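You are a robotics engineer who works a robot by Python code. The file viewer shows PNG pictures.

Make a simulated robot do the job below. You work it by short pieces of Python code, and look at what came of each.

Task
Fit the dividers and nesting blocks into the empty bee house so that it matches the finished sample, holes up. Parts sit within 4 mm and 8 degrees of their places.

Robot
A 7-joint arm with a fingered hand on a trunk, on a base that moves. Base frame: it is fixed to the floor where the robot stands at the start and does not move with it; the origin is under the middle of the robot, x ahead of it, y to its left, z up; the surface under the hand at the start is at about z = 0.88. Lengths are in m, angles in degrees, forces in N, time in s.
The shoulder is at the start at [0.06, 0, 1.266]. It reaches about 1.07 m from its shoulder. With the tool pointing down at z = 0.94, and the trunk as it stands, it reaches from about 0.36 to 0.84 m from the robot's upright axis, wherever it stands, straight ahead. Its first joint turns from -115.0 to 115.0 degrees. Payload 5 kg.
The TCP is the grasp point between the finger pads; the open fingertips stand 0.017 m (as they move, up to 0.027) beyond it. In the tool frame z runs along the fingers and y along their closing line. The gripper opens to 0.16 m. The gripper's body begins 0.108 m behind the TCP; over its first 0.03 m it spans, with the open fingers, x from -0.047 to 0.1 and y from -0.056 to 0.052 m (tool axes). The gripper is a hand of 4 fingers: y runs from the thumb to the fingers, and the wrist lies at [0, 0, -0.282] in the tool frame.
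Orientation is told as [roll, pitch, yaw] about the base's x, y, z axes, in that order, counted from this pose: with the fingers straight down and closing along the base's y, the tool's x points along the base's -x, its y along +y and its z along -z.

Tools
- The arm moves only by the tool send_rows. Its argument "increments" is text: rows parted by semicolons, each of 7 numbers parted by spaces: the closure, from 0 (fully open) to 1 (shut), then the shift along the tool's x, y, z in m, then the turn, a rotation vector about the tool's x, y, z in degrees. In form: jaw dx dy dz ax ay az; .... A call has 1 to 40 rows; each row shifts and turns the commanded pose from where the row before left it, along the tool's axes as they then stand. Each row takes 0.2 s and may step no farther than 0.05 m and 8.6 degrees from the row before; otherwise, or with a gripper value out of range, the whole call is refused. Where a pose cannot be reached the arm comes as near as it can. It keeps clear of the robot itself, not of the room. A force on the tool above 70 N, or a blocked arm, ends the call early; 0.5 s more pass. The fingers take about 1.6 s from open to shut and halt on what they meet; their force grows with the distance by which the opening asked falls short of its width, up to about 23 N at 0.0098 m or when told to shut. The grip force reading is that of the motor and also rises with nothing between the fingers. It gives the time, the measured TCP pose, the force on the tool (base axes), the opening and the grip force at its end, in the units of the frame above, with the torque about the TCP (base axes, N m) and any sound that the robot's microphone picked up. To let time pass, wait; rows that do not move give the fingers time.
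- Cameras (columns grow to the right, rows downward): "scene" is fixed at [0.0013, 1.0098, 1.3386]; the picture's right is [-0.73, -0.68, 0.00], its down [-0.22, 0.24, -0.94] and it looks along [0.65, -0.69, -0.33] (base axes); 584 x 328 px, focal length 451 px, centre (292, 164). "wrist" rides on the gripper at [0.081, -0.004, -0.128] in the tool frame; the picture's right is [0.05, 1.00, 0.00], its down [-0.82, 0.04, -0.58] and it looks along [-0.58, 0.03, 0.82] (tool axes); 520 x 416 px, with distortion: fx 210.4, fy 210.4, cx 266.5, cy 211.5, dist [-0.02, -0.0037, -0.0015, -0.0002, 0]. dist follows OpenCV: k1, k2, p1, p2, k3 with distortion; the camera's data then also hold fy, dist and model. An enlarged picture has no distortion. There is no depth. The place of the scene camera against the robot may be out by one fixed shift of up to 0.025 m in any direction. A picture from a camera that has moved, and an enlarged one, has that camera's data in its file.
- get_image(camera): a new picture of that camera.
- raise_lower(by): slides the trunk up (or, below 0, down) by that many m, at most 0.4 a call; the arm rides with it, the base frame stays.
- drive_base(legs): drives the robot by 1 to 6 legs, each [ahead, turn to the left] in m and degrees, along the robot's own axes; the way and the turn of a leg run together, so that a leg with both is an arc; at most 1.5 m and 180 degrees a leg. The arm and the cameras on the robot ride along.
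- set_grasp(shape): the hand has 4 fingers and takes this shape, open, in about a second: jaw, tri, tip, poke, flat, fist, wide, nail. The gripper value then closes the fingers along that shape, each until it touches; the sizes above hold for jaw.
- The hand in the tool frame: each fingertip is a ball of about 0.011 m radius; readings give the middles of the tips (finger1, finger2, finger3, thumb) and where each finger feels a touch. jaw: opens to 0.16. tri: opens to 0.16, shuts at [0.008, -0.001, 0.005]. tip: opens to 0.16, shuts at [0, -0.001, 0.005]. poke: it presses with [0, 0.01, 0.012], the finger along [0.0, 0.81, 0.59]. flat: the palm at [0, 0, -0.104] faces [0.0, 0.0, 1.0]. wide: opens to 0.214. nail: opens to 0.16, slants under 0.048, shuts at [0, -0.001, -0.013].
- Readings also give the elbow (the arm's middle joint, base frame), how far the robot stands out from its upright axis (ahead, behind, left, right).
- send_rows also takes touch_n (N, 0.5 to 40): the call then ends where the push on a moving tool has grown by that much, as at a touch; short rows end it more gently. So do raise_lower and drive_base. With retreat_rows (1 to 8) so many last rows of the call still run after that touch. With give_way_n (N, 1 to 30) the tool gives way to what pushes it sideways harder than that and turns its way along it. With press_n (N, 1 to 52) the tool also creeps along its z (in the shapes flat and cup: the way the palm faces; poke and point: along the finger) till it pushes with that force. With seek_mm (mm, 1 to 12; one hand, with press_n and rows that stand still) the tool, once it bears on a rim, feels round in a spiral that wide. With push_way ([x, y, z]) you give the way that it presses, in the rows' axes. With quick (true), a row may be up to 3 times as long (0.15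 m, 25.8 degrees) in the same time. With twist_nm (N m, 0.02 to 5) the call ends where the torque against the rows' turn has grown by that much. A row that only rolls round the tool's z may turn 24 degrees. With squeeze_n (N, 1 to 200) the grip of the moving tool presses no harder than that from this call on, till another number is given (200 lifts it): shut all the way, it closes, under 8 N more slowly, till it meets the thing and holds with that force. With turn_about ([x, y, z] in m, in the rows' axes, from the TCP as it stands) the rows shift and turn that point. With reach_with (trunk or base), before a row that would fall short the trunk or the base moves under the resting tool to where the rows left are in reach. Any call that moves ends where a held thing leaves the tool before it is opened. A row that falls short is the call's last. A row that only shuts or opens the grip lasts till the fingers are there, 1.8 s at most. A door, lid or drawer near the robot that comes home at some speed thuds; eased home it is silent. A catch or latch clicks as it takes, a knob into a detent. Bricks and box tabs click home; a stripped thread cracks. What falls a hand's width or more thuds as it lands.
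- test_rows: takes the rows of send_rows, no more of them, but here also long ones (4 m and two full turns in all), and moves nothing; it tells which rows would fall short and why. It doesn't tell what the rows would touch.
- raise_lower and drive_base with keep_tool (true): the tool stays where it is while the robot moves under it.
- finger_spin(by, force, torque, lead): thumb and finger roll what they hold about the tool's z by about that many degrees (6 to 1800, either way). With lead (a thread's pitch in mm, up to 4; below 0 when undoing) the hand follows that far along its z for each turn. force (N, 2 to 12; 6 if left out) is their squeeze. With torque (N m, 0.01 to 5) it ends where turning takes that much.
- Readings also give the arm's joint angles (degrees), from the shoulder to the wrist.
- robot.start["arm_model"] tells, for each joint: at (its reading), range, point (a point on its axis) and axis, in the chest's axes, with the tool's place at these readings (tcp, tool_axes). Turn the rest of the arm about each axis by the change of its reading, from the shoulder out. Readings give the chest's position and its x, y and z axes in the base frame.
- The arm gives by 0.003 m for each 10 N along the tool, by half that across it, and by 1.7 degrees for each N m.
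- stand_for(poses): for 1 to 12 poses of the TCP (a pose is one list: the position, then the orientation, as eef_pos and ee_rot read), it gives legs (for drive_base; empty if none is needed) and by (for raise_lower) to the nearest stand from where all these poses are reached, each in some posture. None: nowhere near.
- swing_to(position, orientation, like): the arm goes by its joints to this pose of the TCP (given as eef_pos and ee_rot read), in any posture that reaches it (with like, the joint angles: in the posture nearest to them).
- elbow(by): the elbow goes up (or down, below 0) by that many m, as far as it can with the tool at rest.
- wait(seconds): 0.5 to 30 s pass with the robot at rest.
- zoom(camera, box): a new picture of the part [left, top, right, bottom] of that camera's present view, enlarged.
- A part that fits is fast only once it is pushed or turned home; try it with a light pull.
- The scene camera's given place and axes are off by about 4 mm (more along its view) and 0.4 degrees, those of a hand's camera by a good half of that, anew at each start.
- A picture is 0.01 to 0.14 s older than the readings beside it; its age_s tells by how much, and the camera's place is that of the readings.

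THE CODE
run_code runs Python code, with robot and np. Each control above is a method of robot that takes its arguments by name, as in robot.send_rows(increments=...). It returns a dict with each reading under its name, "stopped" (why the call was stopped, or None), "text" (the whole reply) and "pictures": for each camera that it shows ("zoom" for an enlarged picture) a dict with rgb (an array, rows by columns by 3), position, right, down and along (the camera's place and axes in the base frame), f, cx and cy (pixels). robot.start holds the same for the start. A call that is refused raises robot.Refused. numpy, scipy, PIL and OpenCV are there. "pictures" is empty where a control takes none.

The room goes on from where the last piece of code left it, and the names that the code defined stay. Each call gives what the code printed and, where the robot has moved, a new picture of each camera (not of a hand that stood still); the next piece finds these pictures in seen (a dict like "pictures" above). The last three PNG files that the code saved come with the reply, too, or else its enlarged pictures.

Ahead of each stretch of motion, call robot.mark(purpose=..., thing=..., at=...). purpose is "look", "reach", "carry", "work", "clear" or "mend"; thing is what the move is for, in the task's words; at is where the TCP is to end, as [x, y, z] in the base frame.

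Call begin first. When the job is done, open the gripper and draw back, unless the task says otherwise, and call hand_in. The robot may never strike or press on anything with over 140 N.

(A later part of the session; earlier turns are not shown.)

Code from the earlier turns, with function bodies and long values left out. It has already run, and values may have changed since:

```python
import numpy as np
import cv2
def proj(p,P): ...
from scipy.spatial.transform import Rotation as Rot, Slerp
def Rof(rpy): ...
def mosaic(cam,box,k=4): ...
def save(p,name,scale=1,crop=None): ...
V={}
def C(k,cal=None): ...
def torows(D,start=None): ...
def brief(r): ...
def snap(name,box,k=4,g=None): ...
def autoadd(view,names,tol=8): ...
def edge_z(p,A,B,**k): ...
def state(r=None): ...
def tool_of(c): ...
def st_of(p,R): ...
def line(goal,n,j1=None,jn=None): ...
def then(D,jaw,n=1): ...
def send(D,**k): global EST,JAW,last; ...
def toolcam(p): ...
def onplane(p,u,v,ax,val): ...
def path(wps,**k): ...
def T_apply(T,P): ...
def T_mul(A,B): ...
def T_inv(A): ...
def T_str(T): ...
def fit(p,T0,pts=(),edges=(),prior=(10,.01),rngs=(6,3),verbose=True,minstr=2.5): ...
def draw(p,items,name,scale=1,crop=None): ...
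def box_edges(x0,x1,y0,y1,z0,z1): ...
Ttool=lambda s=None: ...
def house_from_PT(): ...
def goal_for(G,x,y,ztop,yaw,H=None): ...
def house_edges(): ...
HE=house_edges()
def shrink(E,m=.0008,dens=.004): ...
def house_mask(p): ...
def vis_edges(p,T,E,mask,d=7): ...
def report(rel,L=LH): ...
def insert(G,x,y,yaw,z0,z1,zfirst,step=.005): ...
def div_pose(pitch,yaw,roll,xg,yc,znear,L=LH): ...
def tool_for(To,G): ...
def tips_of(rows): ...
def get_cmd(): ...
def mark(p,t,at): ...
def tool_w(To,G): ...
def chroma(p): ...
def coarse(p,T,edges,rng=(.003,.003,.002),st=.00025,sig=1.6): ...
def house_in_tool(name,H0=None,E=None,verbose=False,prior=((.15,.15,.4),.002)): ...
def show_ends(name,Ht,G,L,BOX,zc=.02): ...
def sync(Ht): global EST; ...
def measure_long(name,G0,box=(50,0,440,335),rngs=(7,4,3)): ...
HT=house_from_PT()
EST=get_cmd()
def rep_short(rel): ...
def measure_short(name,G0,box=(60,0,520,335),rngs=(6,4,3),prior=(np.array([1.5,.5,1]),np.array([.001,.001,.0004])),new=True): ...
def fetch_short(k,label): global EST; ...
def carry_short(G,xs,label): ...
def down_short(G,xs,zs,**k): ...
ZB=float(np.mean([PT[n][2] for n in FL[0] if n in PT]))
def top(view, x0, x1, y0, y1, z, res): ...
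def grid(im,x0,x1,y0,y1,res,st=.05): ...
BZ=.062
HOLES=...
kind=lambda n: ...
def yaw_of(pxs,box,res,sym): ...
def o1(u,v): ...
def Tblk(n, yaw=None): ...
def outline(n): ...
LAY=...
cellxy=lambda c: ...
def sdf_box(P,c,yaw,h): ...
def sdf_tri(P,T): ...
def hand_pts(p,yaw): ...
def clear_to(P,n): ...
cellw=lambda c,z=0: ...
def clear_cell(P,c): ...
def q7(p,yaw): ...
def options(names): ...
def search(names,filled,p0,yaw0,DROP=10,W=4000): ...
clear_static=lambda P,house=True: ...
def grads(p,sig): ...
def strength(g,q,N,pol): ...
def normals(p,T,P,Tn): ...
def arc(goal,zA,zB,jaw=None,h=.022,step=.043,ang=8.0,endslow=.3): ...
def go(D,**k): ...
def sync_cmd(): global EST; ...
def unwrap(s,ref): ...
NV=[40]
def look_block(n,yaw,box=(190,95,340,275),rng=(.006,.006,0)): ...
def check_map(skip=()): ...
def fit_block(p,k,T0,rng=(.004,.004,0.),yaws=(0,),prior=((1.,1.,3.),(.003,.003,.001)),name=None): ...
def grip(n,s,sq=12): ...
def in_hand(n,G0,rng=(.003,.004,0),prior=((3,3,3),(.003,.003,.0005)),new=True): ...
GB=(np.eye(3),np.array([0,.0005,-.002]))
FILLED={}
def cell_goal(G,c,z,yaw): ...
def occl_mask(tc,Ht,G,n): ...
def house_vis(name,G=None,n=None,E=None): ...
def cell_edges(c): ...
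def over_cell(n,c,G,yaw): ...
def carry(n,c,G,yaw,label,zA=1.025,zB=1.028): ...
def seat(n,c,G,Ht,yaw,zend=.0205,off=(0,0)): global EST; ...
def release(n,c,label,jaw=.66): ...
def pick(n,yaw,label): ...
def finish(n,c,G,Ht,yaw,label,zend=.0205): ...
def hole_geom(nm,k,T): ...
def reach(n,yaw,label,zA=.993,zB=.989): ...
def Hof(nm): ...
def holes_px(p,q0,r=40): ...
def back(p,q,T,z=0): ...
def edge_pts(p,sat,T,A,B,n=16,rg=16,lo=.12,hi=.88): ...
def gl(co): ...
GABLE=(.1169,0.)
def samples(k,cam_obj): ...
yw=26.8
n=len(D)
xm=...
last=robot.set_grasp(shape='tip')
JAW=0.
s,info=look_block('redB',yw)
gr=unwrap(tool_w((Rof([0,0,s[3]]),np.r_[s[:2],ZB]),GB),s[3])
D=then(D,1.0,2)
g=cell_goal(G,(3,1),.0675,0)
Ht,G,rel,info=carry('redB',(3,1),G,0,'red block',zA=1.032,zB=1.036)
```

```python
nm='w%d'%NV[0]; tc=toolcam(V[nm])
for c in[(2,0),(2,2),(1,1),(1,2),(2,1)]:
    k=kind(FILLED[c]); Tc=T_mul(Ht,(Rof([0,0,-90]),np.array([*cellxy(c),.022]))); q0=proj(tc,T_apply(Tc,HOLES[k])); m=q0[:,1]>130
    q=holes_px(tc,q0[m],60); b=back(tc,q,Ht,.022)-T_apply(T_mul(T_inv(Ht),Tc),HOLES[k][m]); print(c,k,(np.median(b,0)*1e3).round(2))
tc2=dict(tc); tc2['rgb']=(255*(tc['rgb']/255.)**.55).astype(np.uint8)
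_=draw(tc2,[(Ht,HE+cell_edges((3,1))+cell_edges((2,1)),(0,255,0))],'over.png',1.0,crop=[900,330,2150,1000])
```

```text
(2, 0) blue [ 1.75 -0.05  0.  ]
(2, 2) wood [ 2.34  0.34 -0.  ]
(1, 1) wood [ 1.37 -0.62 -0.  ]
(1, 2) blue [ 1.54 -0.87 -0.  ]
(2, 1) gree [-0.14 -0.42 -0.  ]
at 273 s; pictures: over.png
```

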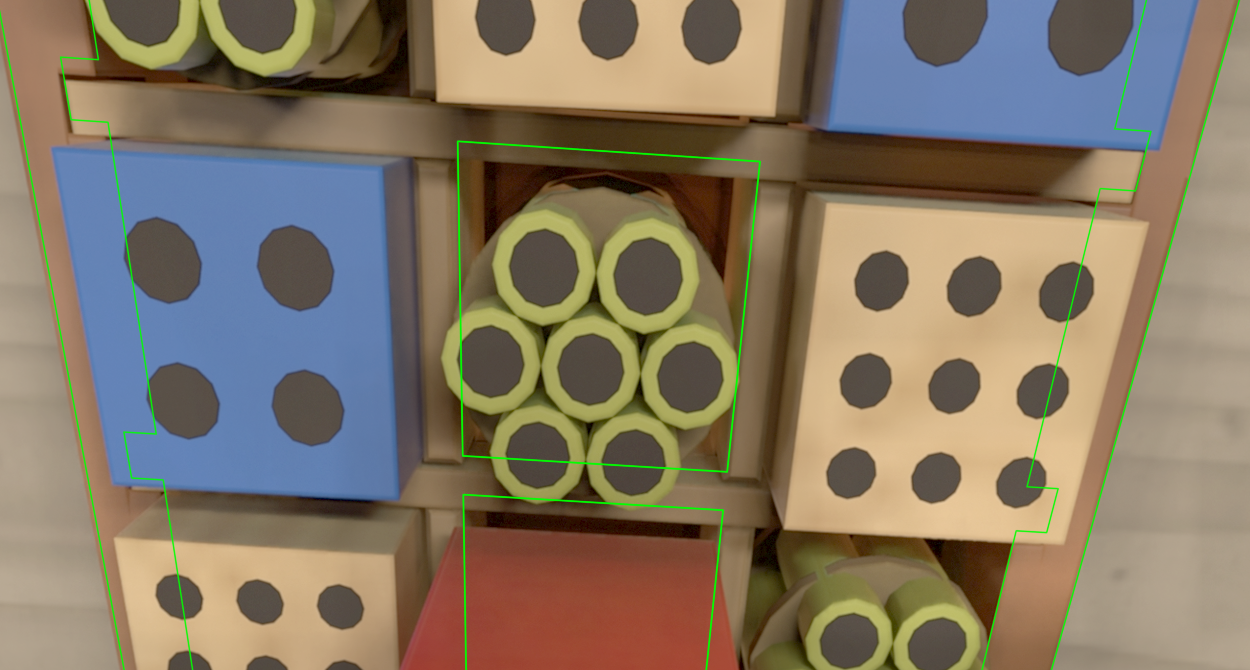

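```python
H1=T_mul(Ht,(np.eye(3),np.array([.0022,0,0])))
def meas(H):
    out=[]
    for lab,A,B in(('d23 far',[.0508,-.015,0],[.0508,.015,0]),('d12 far',[.003,-.018,0],[.003,.018,0]),('d12 far L',[.003,-.072,0],[.003,-.066,0]),('d12 near L',[-.003,-.072,0],[-.003,-.066,0]),('d12 far R',[.003,.066,0],[.003,.072,0]),
                   ('long L',[.052,-.0209,0],[.056,-.0209,0]),('long R',[.052,.0209,0],[.06,.0209,0]),('long L2',[.005,-.0209,0],[.02,-.0209,0]),('long R2',[.005,.0209,0],[.02,.0209,0])):
        r=edge_pts(tc2,T_apply(H,A)[0],T_apply(H,B)[0],n=10,rng=7)
        if not r: continue
        b=back(tc,np.array([x[1] for x in r]),H); ax=0 if A[0]==B[0] else 1; out.append((lab,round(float(np.median(b[:,ax])-A[ax])*1e3,2),len(r)))
    return out
print(meas(H1))
rel=T_mul(T_inv(H1),G); xy=np.r_[cellxy((3,1)),0]; print(cellxy((3,1)),' top',((rel[1]-xy)*1e3).round(2),'bottom',((T_apply(rel,[0,0,BZ])[0]-xy)*1e3).round(2))
_=draw(tc2,[(H1,HE+cell_edges((3,1))+cell_edges((2,1)),(0,255,0))],'over.png',1.0,crop=[900,330,2150,1000])
```

```text
[('d23 far', 0.18, 10), ('d12 far', -0.13, 9), ('d12 far L', -0.11, 10), ('d12 near L', -0.31, 10), ('d12 far R', -0.2, 10), ('long L', -0.14, 7), ('long R', 0.5, 10), ('long L2', -0.22, 10), ('long R2', 0.5, 10)]
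(0.0717, 0.0)  top [-0.31 -0.85 68.67] bottom [-0.87 -1.05  6.68]
at 273 s; pictures: over.png
```

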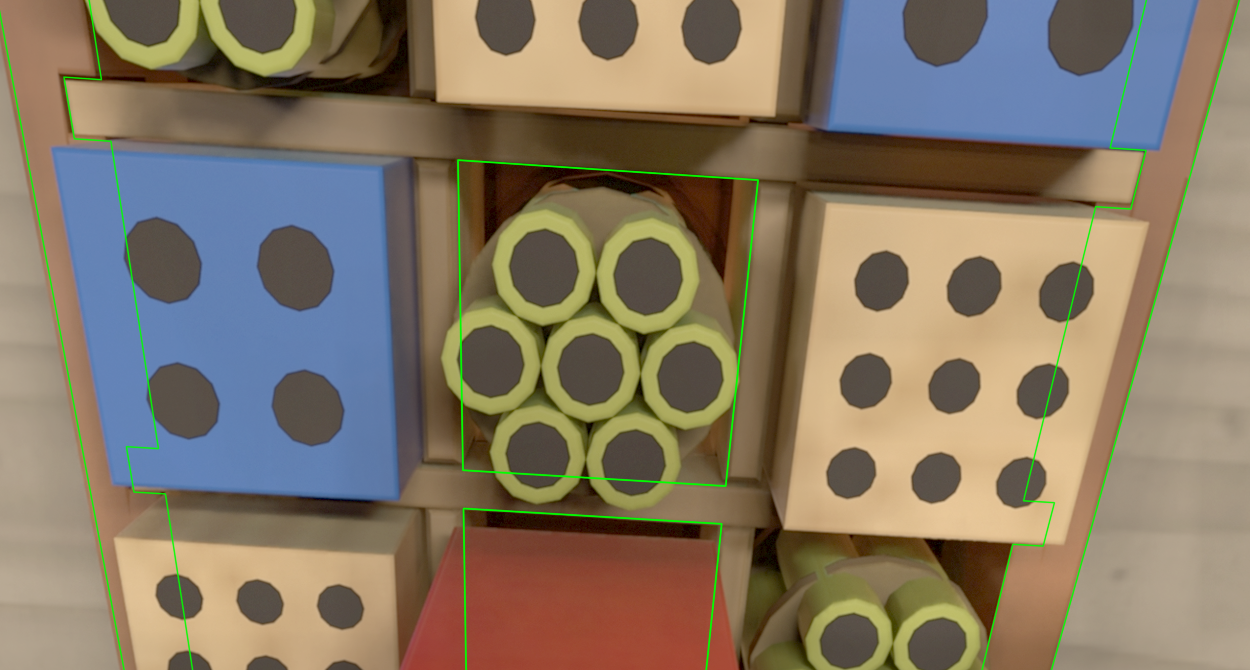

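```python
Ht=T_mul(H1,(np.eye(3),np.array([0,.00015,0])))
z=seat('redB',(3,1),G,Ht,0,.0432)
G2,info=in_hand('redB',G,rng=(.002,.002,0)); d=T_mul(T_inv(G),G2)
ok=z<.047 and info['inl']>.6 and np.linalg.norm(d[1])<.002 and np.degrees(Rot.from_matrix(d[0]).magnitude())<2.5
print(' shift in hand',T_str(d),'ok',ok); assert ok,'not seated'
release('redB',(3,1),'red block',jaw=.6)
NV[0]+=1; nm='w%d'%NV[0]; snap(nm,[100,10,430,300],6); save(V[nm]['rgb'],'over.png',.55)
```

```text
t 275.4 stop stopped in row 7: the force on the tool changed by as much as was asked; the commanded pose now lies on the row's line, as far along as the tool got pos [0.6929, 0.3573, 0.9791] rot [-0.5, 0.2, -0.3] F [0.3, 0.4, 0.3] T [-0.03, -0.03, 0.0] w 0.0372 gf 11.6 q [20.9, 35.9, 23.0, 112.3, -34.7, 42.5, -81.9]
   touch [None, [0.0001, 0.0143, 0.0068], None, [-0.0014, -0.0262, 0.0056]]
   joints allow a turn about the tool's z of [360.0, -110.0]
   stopped in row 7 the force on the tool changed by as much as was asked; the commanded pose now lies on the row's line, as far along as the tool got
  read-EST (mm,deg) [0. 0. 0. 0. 0. 0.]
 block top over the rim, mm 41.6
G pos mm [-0.41 -5.18 -3.37] rot deg [-0.45  0.1  -0.05] {'score': 0.089, 'inl': 0.73, 'rms': 0.47, 'hr': np.float64(8.72)}
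 shift in hand pos mm [ 0.24  0.07 -0.21] rot deg [ 0.09  0.15 -0.  ] ok True
t 276.9 stop None pos [0.6929, 0.3573, 0.9796] rot [-0.4, 0.2, -0.1] F [0.4, -0.7, 2.6] T [0.15, -0.03, -0.06] w 0.0719 gf 0.1 q [21.2, 35.9, 23.2, 112.3, -34.5, 42.5, -82.2]
   mean force [0.04, -0.24, 1.1]
   touch [None, [-0.0008, 0.0512, 0.0187], None, None]
   joints allow a turn about the tool's z of [360.0, -110.0]
  read-EST (mm,deg) [ 0.   0.   0.5  0.2  0.1 -0. ]
at 278 s; pictures: scene, wrist, held.png, over.png
```

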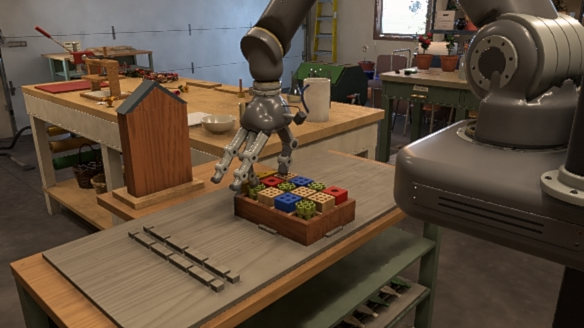

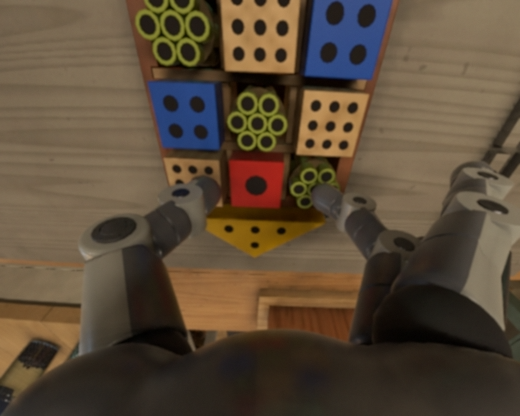

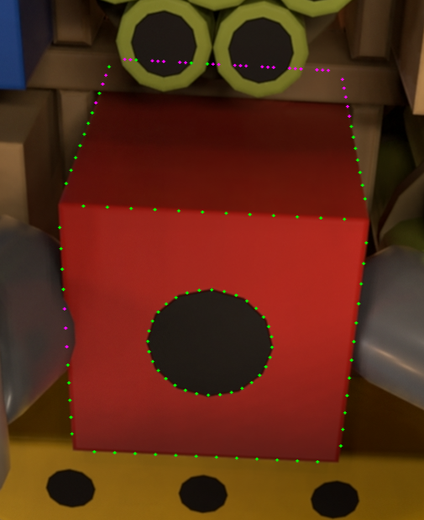

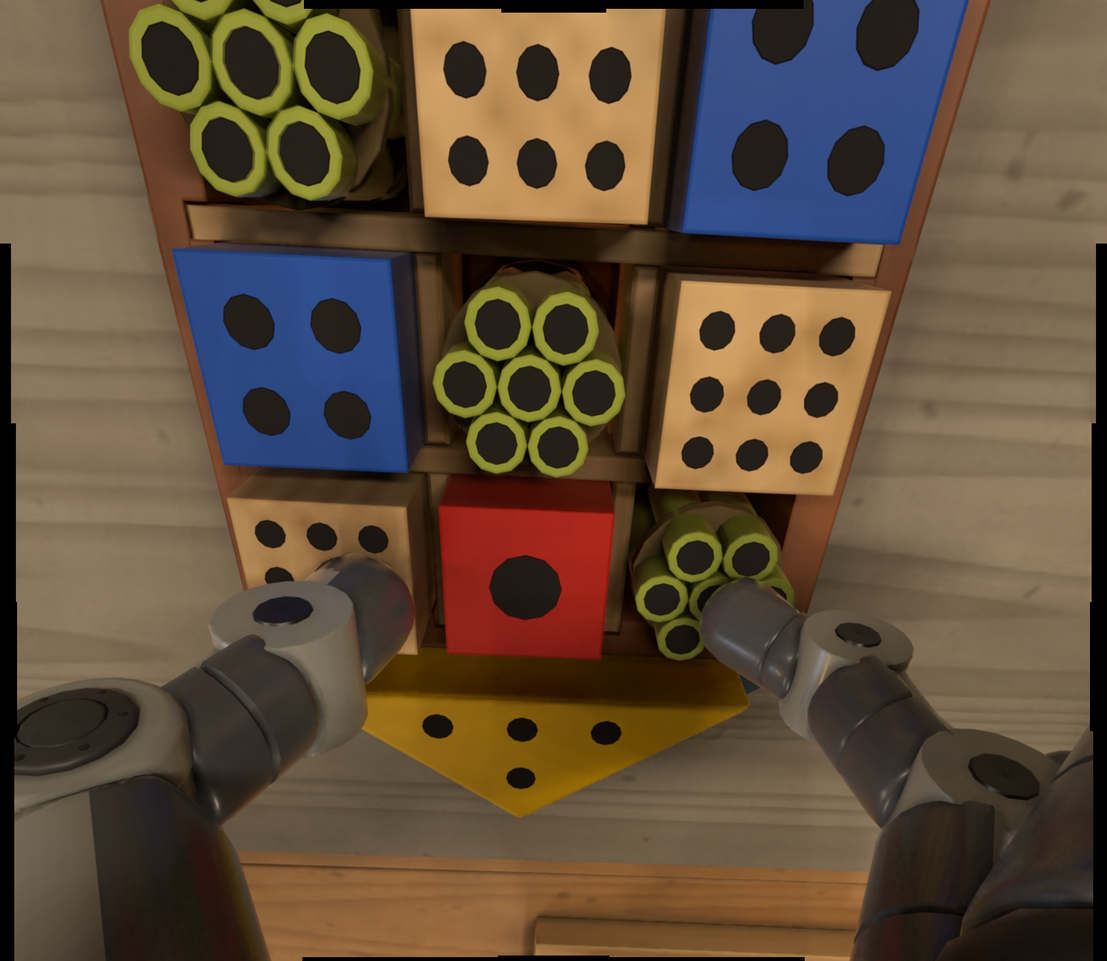

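```python
sync_cmd(); goal=np.array([.575,.352,1.11,0,0,0]); mark('clear','bee house',goal)
a=EST.copy(); t=np.array([0,.06,.16,.3,.46,.63,.79,.92,1.])[:,None]
P0,P1,P2=a[:3],a[:3]+[0,0,.10],goal[:3]
P=(1-t)**2*P0+2*t*(1-t)*P1+t*t*P2
D=np.c_[P,a[3:]+t*(goal[3:]-a[3:]),[JAW,JAW,JAW,.5,.38,.26,.14,.04,0]]; print(np.round(D,3)); go(D)
NV[0]+=1; nmF='w%d'%NV[0]; snap(nmF,[165,15,370,260],6); save(V[nmF]['rgb'],'final_w.png',.8)
V['sF']=mosaic('scene',[90,70,390,260],5); save(V['sF']['rgb'],'final_s.png',.85)
```

```text
[[ 0.693  0.355  0.98  -0.067 -0.516  0.067  0.6  ]
 [ 0.693  0.355  0.992 -0.063 -0.485  0.063  0.6  ]
 [ 0.69   0.355  1.01  -0.056 -0.433  0.057  0.6  ]
 [ 0.682  0.355  1.034 -0.047 -0.361  0.047  0.5  ]
 [ 0.668  0.354  1.057 -0.036 -0.278  0.036  0.38 ]
 [ 0.646  0.354  1.078 -0.025 -0.191  0.025  0.26 ]
 [ 0.619  0.353  1.094 -0.014 -0.108  0.014  0.14 ]
 [ 0.593  0.352  1.105 -0.005 -0.041  0.005  0.04 ]
 [ 0.575  0.352  1.11   0.     0.     0.     0.   ]]
t 279.8 stop None pos [0.5753, 0.3529, 1.1096] rot [0.1, 0.0, -0.1] F [0.1, 0.6, -0.6] T [0.02, 0.02, -0.02] w 0.1577 gf 0.1 q [33.4, 7.2, 31.8, 129.8, -18.8, 51.4, -100.2]
   joints allow a turn about the tool's z of [270.0, -100.0]
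  read-EST (mm,deg) [ 0.3  0.9 -0.4 -0.1  0.1 -0. ]
at 280 s; pictures: scene, wrist, final_w.png, final_s.png
```

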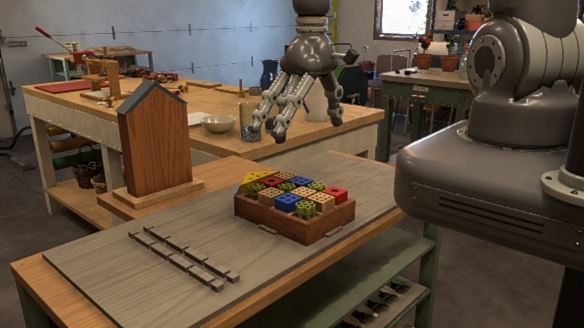

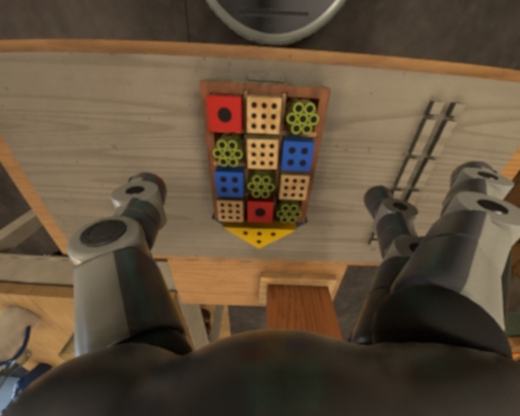

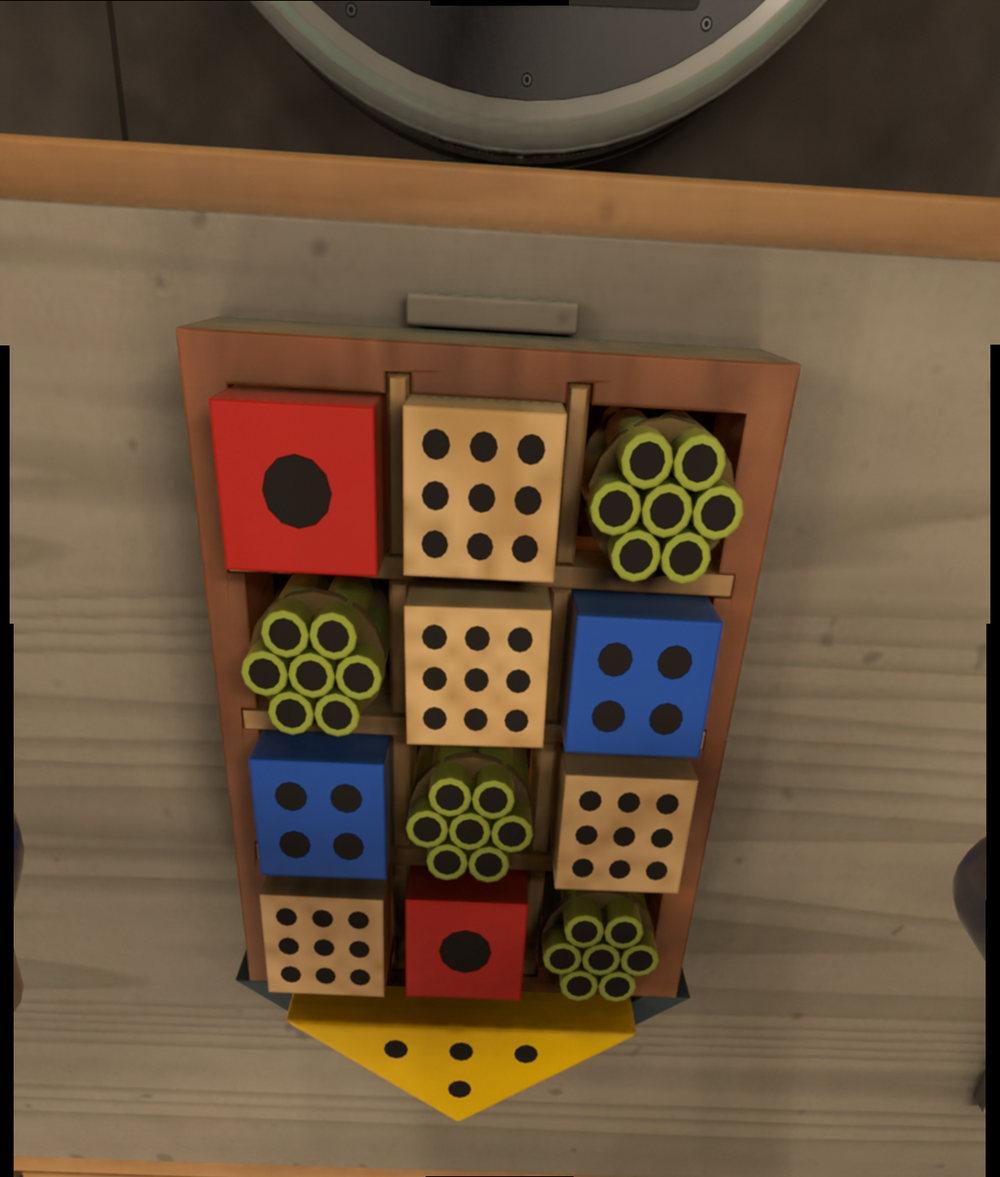

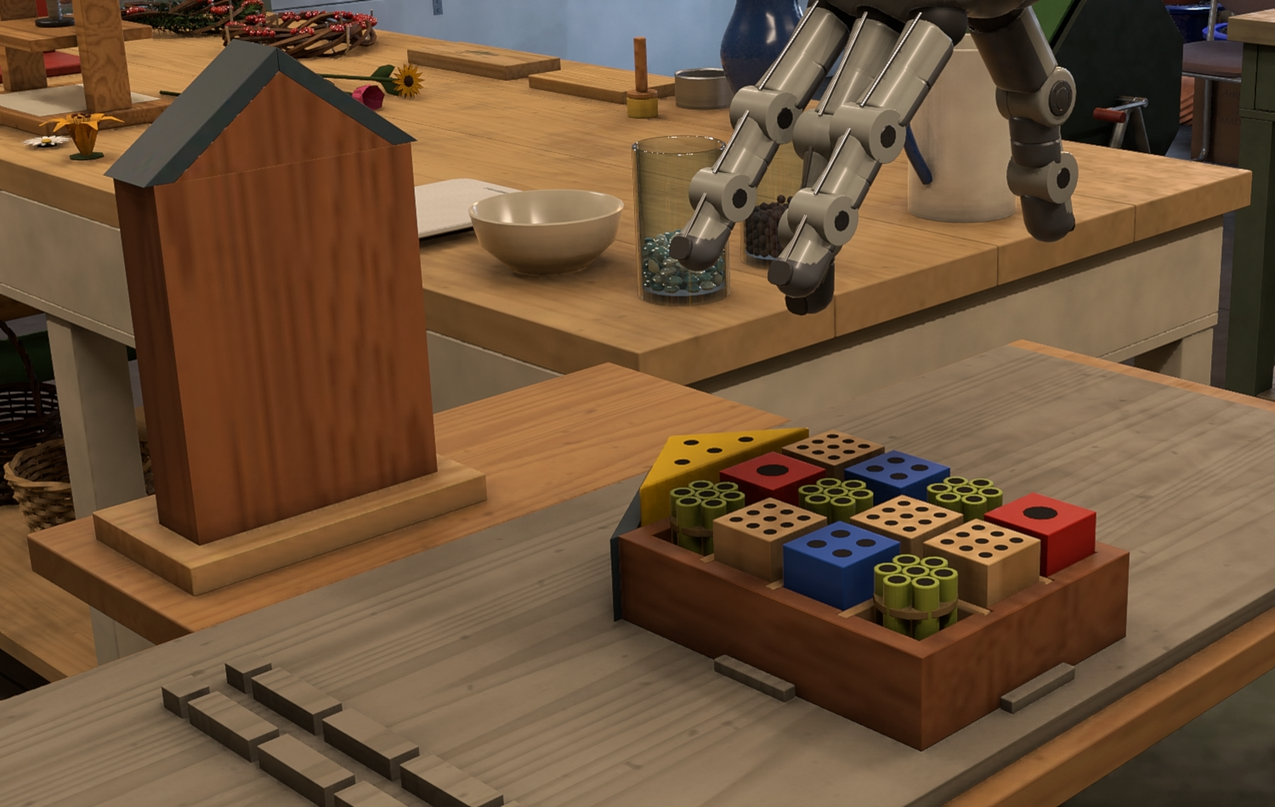

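```python
tc=toolcam(V[nmF]); Hh=house_vis(nmF); Tw=T_mul(Ttool(),Hh); print('house now',Tw[1],'mapped',HT[1], np.degrees(np.arctan2(Tw[0][1,0],Tw[0][0,0])))
cs=C('sF')
def ray(p,q,H):
    d=p['along']+np.outer((q[:,0]-p['cx'])/p['f'],p['right'])+np.outer((q[:,1]-p['cy'])/p['f'],p['down']); d=d@H[0]
    return T_apply(T_inv(H),p['position'])[0], d/np.linalg.norm(d,axis=1)[:,None]
for c,n in FILLED.items():
    k=kind(n); xy=np.array(GABLE if c=='gable' else cellxy(c)); To=(Rof([0,0,-90]),np.r_[xy,.022]); M=T_apply(To,HOLES[k])
    q1=holes_px(tc,proj(tc,T_apply(Hh,M)),60 if k=='red' else 36); q2=holes_px(cs,proj(cs,T_apply(HT,M)),30 if k=='red' else 16)
    o1,d1=ray(tc,q1,Hh); o2,d2=ray(cs,q2,HT); X=[]
    for u,v in zip(d1,d2):
        A=np.eye(3)-np.outer(u,u); B=np.eye(3)-np.outer(v,v); X.append(np.linalg.solve(A+B,A@o1+B@o2))
    X=np.array(X); e=np.median(X-M,0)*1e3
    b=back(tc,q1,Hh,.022); a_=M[:,:2]-M[:,:2].mean(0); b_=b[:,:2]-b[:,:2].mean(0)
    yaw=np.degrees(np.arctan2((a_[:,0]*b_[:,1]-a_[:,1]*b_[:,0]).sum(),(a_*b_).sum())) if len(M)>1 else np.nan
    print(c,n,'off mm',e.round(1),'turn',round(yaw,1))
print(LAY)
for k in V:
    if not(k[0]=='w' and k[1:].isdigit() and int(k[1:])>30): print(k,V[k]['rgb'].shape,np.round(V[k]['position'],2),np.round(V[k]['along'],2))
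```

```text
house: coarse [-0.5  -0.75  0.5 ] 0.096 pts 99 fine pos mm [ 0.59 -0.09 -0.88] rot deg [ 1.16 -0.14 -0.02]
house now [0.621  0.3496 0.9403] mapped [0.6209 0.3504 0.9407] 0.11705178469895366
(1, 0) greenB off mm [0.9 0.8 0.2] turn 0.6
(0, 0) redA off mm [ 0.  -0.3  0.2] turn nan
(0, 1) woodB off mm [-1.  -0.3  0.3] turn 0.2
(2, 0) blueA off mm [0.  1.  0.4] turn 0.7
(3, 0) woodA off mm [ 0.4 -0.1  0.5] turn 0.1
(3, 2) greenC off mm [ 0.1 -0.7  0.4] turn 1.7
(0, 2) greenD off mm [-0.4  0.2  0.3] turn 0.7
(2, 2) woodD off mm [-0.1  1.2  0.4] turn 0.6
(1, 2) blueB off mm [-0.1 -0.   0.3] turn 0.3
(2, 1) greenA off mm [0.9 0.2 0.5] turn -0.5
(1, 1) woodC off mm [-0.5  0.3  0.4] turn 1.4
gable yellow off mm [-1.   0.5  0.6] turn 0.8
(3, 1) redB off mm [-0.7  0.4  0.6] turn nan
{(0, 0): 'red', (0, 1): 'wood', (0, 2): 'gree', (1, 0): 'gree', (1, 1): 'wood', (1, 2): 'blue', (2, 0): 'blue', (2, 1): 'gree', (2, 2): 'wood', (3, 0): 'wood', (3, 1): 'red', (3, 2): 'gree'}
w0 (910, 1331, 3) [0.44 0.   1.36] [ 0.58  0.03 -0.82]
s0 (1032, 1720, 3) [0.   1.01 1.34] [ 0.65 -0.69 -0.33]
w1 (1360, 2147, 3) [0.57 0.37 1.36] [ 0.58  0.04 -0.82]
w1h (1314, 1707, 3) [0.57 0.37 1.36] [ 0.58  0.04 -0.82]
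w2 (781, 1025, 3) [1.11 0.45 1.31] [ 0.04 -0.03 -1.  ]
w3 (1380, 2146, 3) [0.6  0.7  1.17] [ 0.03 -0.58 -0.82]
w3h (1141, 527, 3) [0.6  0.7  1.17] [ 0.03 -0.58 -0.82]
s3 (779, 900, 3) [0.   1.01 1.34] [ 0.65 -0.69 -0.33]
w4 (1714, 1063, 3) [0.6  0.71 1.09] [ 0.03 -0.58 -0.82]
w5 (1713, 732, 3) [0.6  0.71 1.06] [ 0.03 -0.58 -0.82]
s5 (539, 600, 3) [0.   1.01 1.34] [ 0.65 -0.69 -0.33]
w6 (1713, 732, 3) [0.6  0.71 1.11] [ 0.03 -0.58 -0.82]
s6 (539, 660, 3) [0.   1.01 1.34] [ 0.65 -0.69 -0.33]
w7 (2012, 983, 3) [0.71 0.35 1.12] [-0.57 -0.13 -0.81]
s7 (659, 810, 3) [0.   1.01 1.34] [ 0.65 -0.69 -0.33]
w7a (1239, 2149, 3) [0.71 0.35 1.12] [-0.57 -0.13 -0.81]
w7h (1819, 1685, 3) [0.71 0.35 1.12] [-0.57 -0.13 -0.81]
s8 (599, 810, 3) [0.   1.01 1.34] [ 0.65 -0.69 -0.33]
w8 (2047, 2084, 3) [0.71 0.35 1.08] [-0.57 -0.12 -0.81]
s8b (329, 583, 3) [0.   1.01 1.34] [ 0.65 -0.69 -0.33]
w9 (2047, 2084, 3) [0.68 0.35 1.11] [-0.42 -0.12 -0.9 ]
s9 (329, 630, 3) [0.   1.01 1.34] [ 0.65 -0.69 -0.33]
w10 (2047, 2084, 3) [0.68 0.35 1.11] [-0.4  -0.12 -0.91]
s10 (329, 630, 3) [0.   1.01 1.34] [ 0.65 -0.69 -0.33]
w11 (2047, 2084, 3) [0.68 0.35 1.07] [-0.39 -0.11 -0.91]
s11 (329, 630, 3) [0.   1.01 1.34] [ 0.65 -0.69 -0.33]
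w12 (1771, 853, 3) [0.71 0.71 1.05] [ 0.12 -0.58 -0.81]
w13 (1771, 853, 3) [0.71 0.71 1.05] [ 0.12 -0.58 -0.81]
w14 (1771, 853, 3) [0.71 0.71 1.11] [ 0.12 -0.58 -0.81]
s14 (539, 690, 3) [0.   1.01 1.34] [ 0.65 -0.69 -0.33]
w15 (2047, 2084, 3) [0.71 0.39 1.1 ] [-0.57 -0.1  -0.81]
s15 (359, 630, 3) [0.   1.01 1.34] [ 0.65 -0.69 -0.33]
w16 (2038, 2385, 3) [0.71 0.39 1.1 ] [-0.57 -0.1  -0.82]
s16 (359, 630, 3) [0.   1.01 1.34] [ 0.65 -0.69 -0.33]
w17 (2038, 2385, 3) [0.71 0.39 1.06] [-0.57 -0.09 -0.81]
s18 (899, 960, 3) [0.   1.01 1.34] [ 0.65 -0.69 -0.33]
w18 (1813, 1912, 3) [0.53 0.7  1.15] [ 0.1  -0.57 -0.81]
w19 (1652, 849, 3) [0.53 0.7  1.11] [ 0.1  -0.58 -0.81]
s19 (479, 660, 3) [0.   1.01 1.34] [ 0.65 -0.69 -0.33]
w20 (2066, 2825, 3) [0.56 0.43 1.11] [ 0.08 -0.57 -0.82]
s20 (449, 660, 3) [0.   1.01 1.34] [ 0.65 -0.69 -0.33]
w21 (2066, 2825, 3) [0.56 0.43 1.09] [ 0.08 -0.57 -0.82]
s21 (449, 660, 3) [0.   1.01 1.34] [ 0.65 -0.69 -0.33]
w22 (2066, 2825, 3) [0.56 0.43 1.08] [ 0.07 -0.58 -0.81]
s22 (449, 660, 3) [0.   1.01 1.34] [ 0.65 -0.69 -0.33]
s23 (449, 660, 3) [0.   1.01 1.34] [ 0.65 -0.69 -0.33]
w24 (1652, 849, 3) [0.78 0.7  1.06] [ 0.08 -0.57 -0.81]
s24 (950, 1850, 3) [0.   1.01 1.34] [ 0.65 -0.69 -0.33]
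w24a (1036, 1353, 3) [0.78 0.7  1.06] [ 0.08 -0.57 -0.81]
w25 (2087, 2712, 3) [0.66 0.43 1.11] [ 0.08 -0.58 -0.81]
s25 (449, 660, 3) [0.   1.01 1.34] [ 0.65 -0.69 -0.33]
w26 (2087, 2712, 3) [0.66 0.43 1.09] [ 0.08 -0.58 -0.81]
s26 (449, 660, 3) [0.   1.01 1.34] [ 0.65 -0.69 -0.33]
w27 (2087, 2712, 3) [0.66 0.43 1.08] [ 0.08 -0.58 -0.81]
s27 (509, 810, 3) [0.   1.01 1.34] [ 0.65 -0.69 -0.33]
w28 (1652, 849, 3) [0.66 0.7  1.06] [ 0.08 -0.58 -0.81]
w29 (2059, 2700, 3) [0.61 0.43 1.11] [ 0.08 -0.58 -0.81]
s29 (449, 660, 3) [0.   1.01 1.34] [ 0.65 -0.69 -0.33]
w30 (2059, 2700, 3) [0.61 0.43 1.09] [ 0.07 -0.58 -0.82]
s31 (509, 810, 3) [0.   1.01 1.34] [ 0.65 -0.69 -0.33]
s41 (775, 1725, 3) [0.   1.01 1.34] [ 0.65 -0.69 -0.33]
sx (329, 583, 3) [0.   1.01 1.34] [ 0.65 -0.69 -0.33]
s78 (775, 1725, 3) [0.   1.01 1.34] [ 0.65 -0.69 -0.33]
sF (950, 1500, 3) [0.   1.01 1.34] [ 0.65 -0.69 -0.33]
at 280 s; pictures: none, as the robot has not moved
```

```python
def rect(p,O,U,W,w,h,s=2500):
    u,v=np.meshgrid(np.linspace(-w/2,w/2,int(w*s)),np.linspace(h/2,-h/2,int(h*s)))
    P=O+u[...,None]*U+v[...,None]*W; q=proj(p,P.reshape(-1,3)).reshape(*u.shape,2).astype(np.float32)
    return cv2.remap(p['rgb'],q[...,0],q[...,1],cv2.INTER_LINEAR)
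# both seen from the front, roof up: right = up x (towards the viewer)
mine_=rect(tc,T_apply(Hh,[.03,0,.022])[0],Hh[0]@np.array([0,-1.,0]),Hh[0]@np.array([1.,0,0]),.24,.34)
smp=rect(V['w2'],np.array([1.04,.37,1.04]),np.array([0,1.,0]),np.array([0,0,1.]),.24,.34)
save(np.hstack([(255*(smp/255.)**.7).astype(np.uint8),mine_]),'cmp.png'); save(V['w2']['rgb'],'w2.png')
```

```text
at 280 s; pictures: cmp.png, w2.png
```

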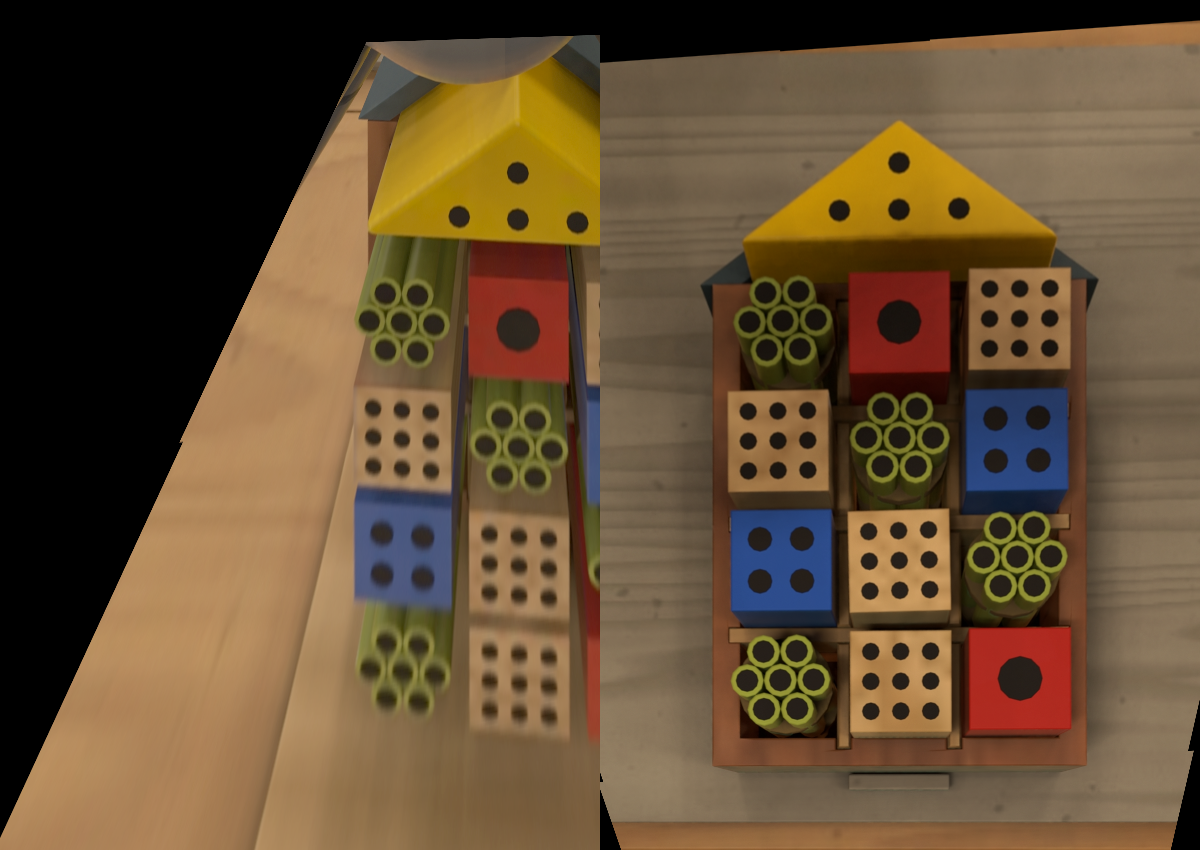

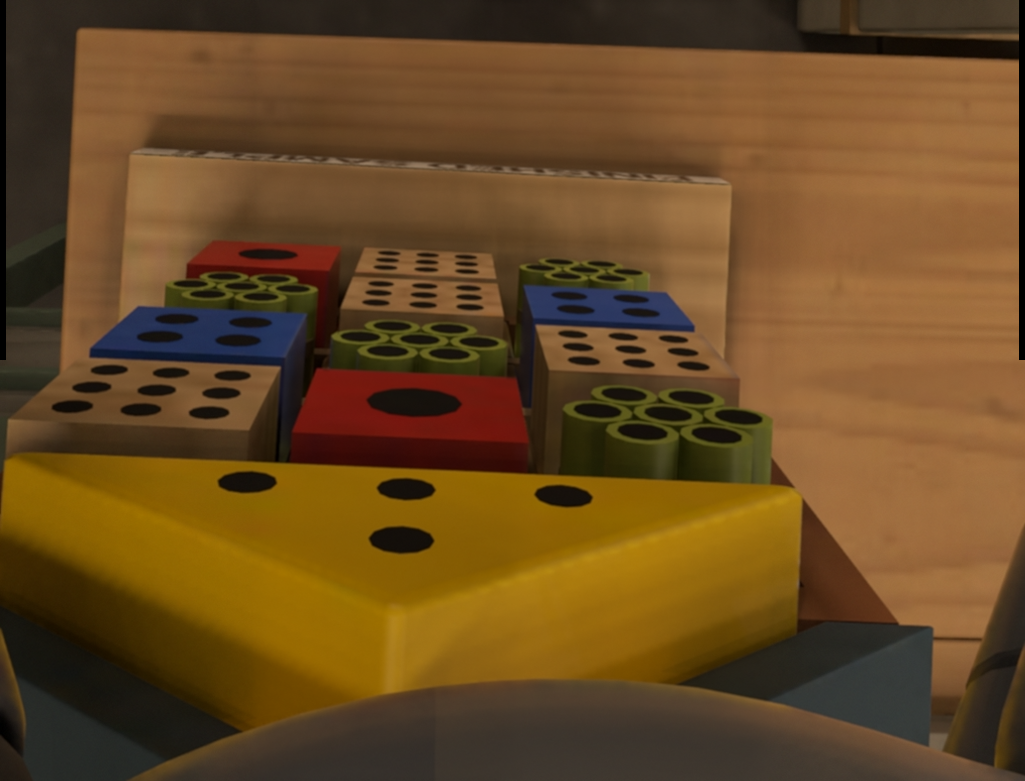

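Request:
hand_in()

```text
Handed in.
```

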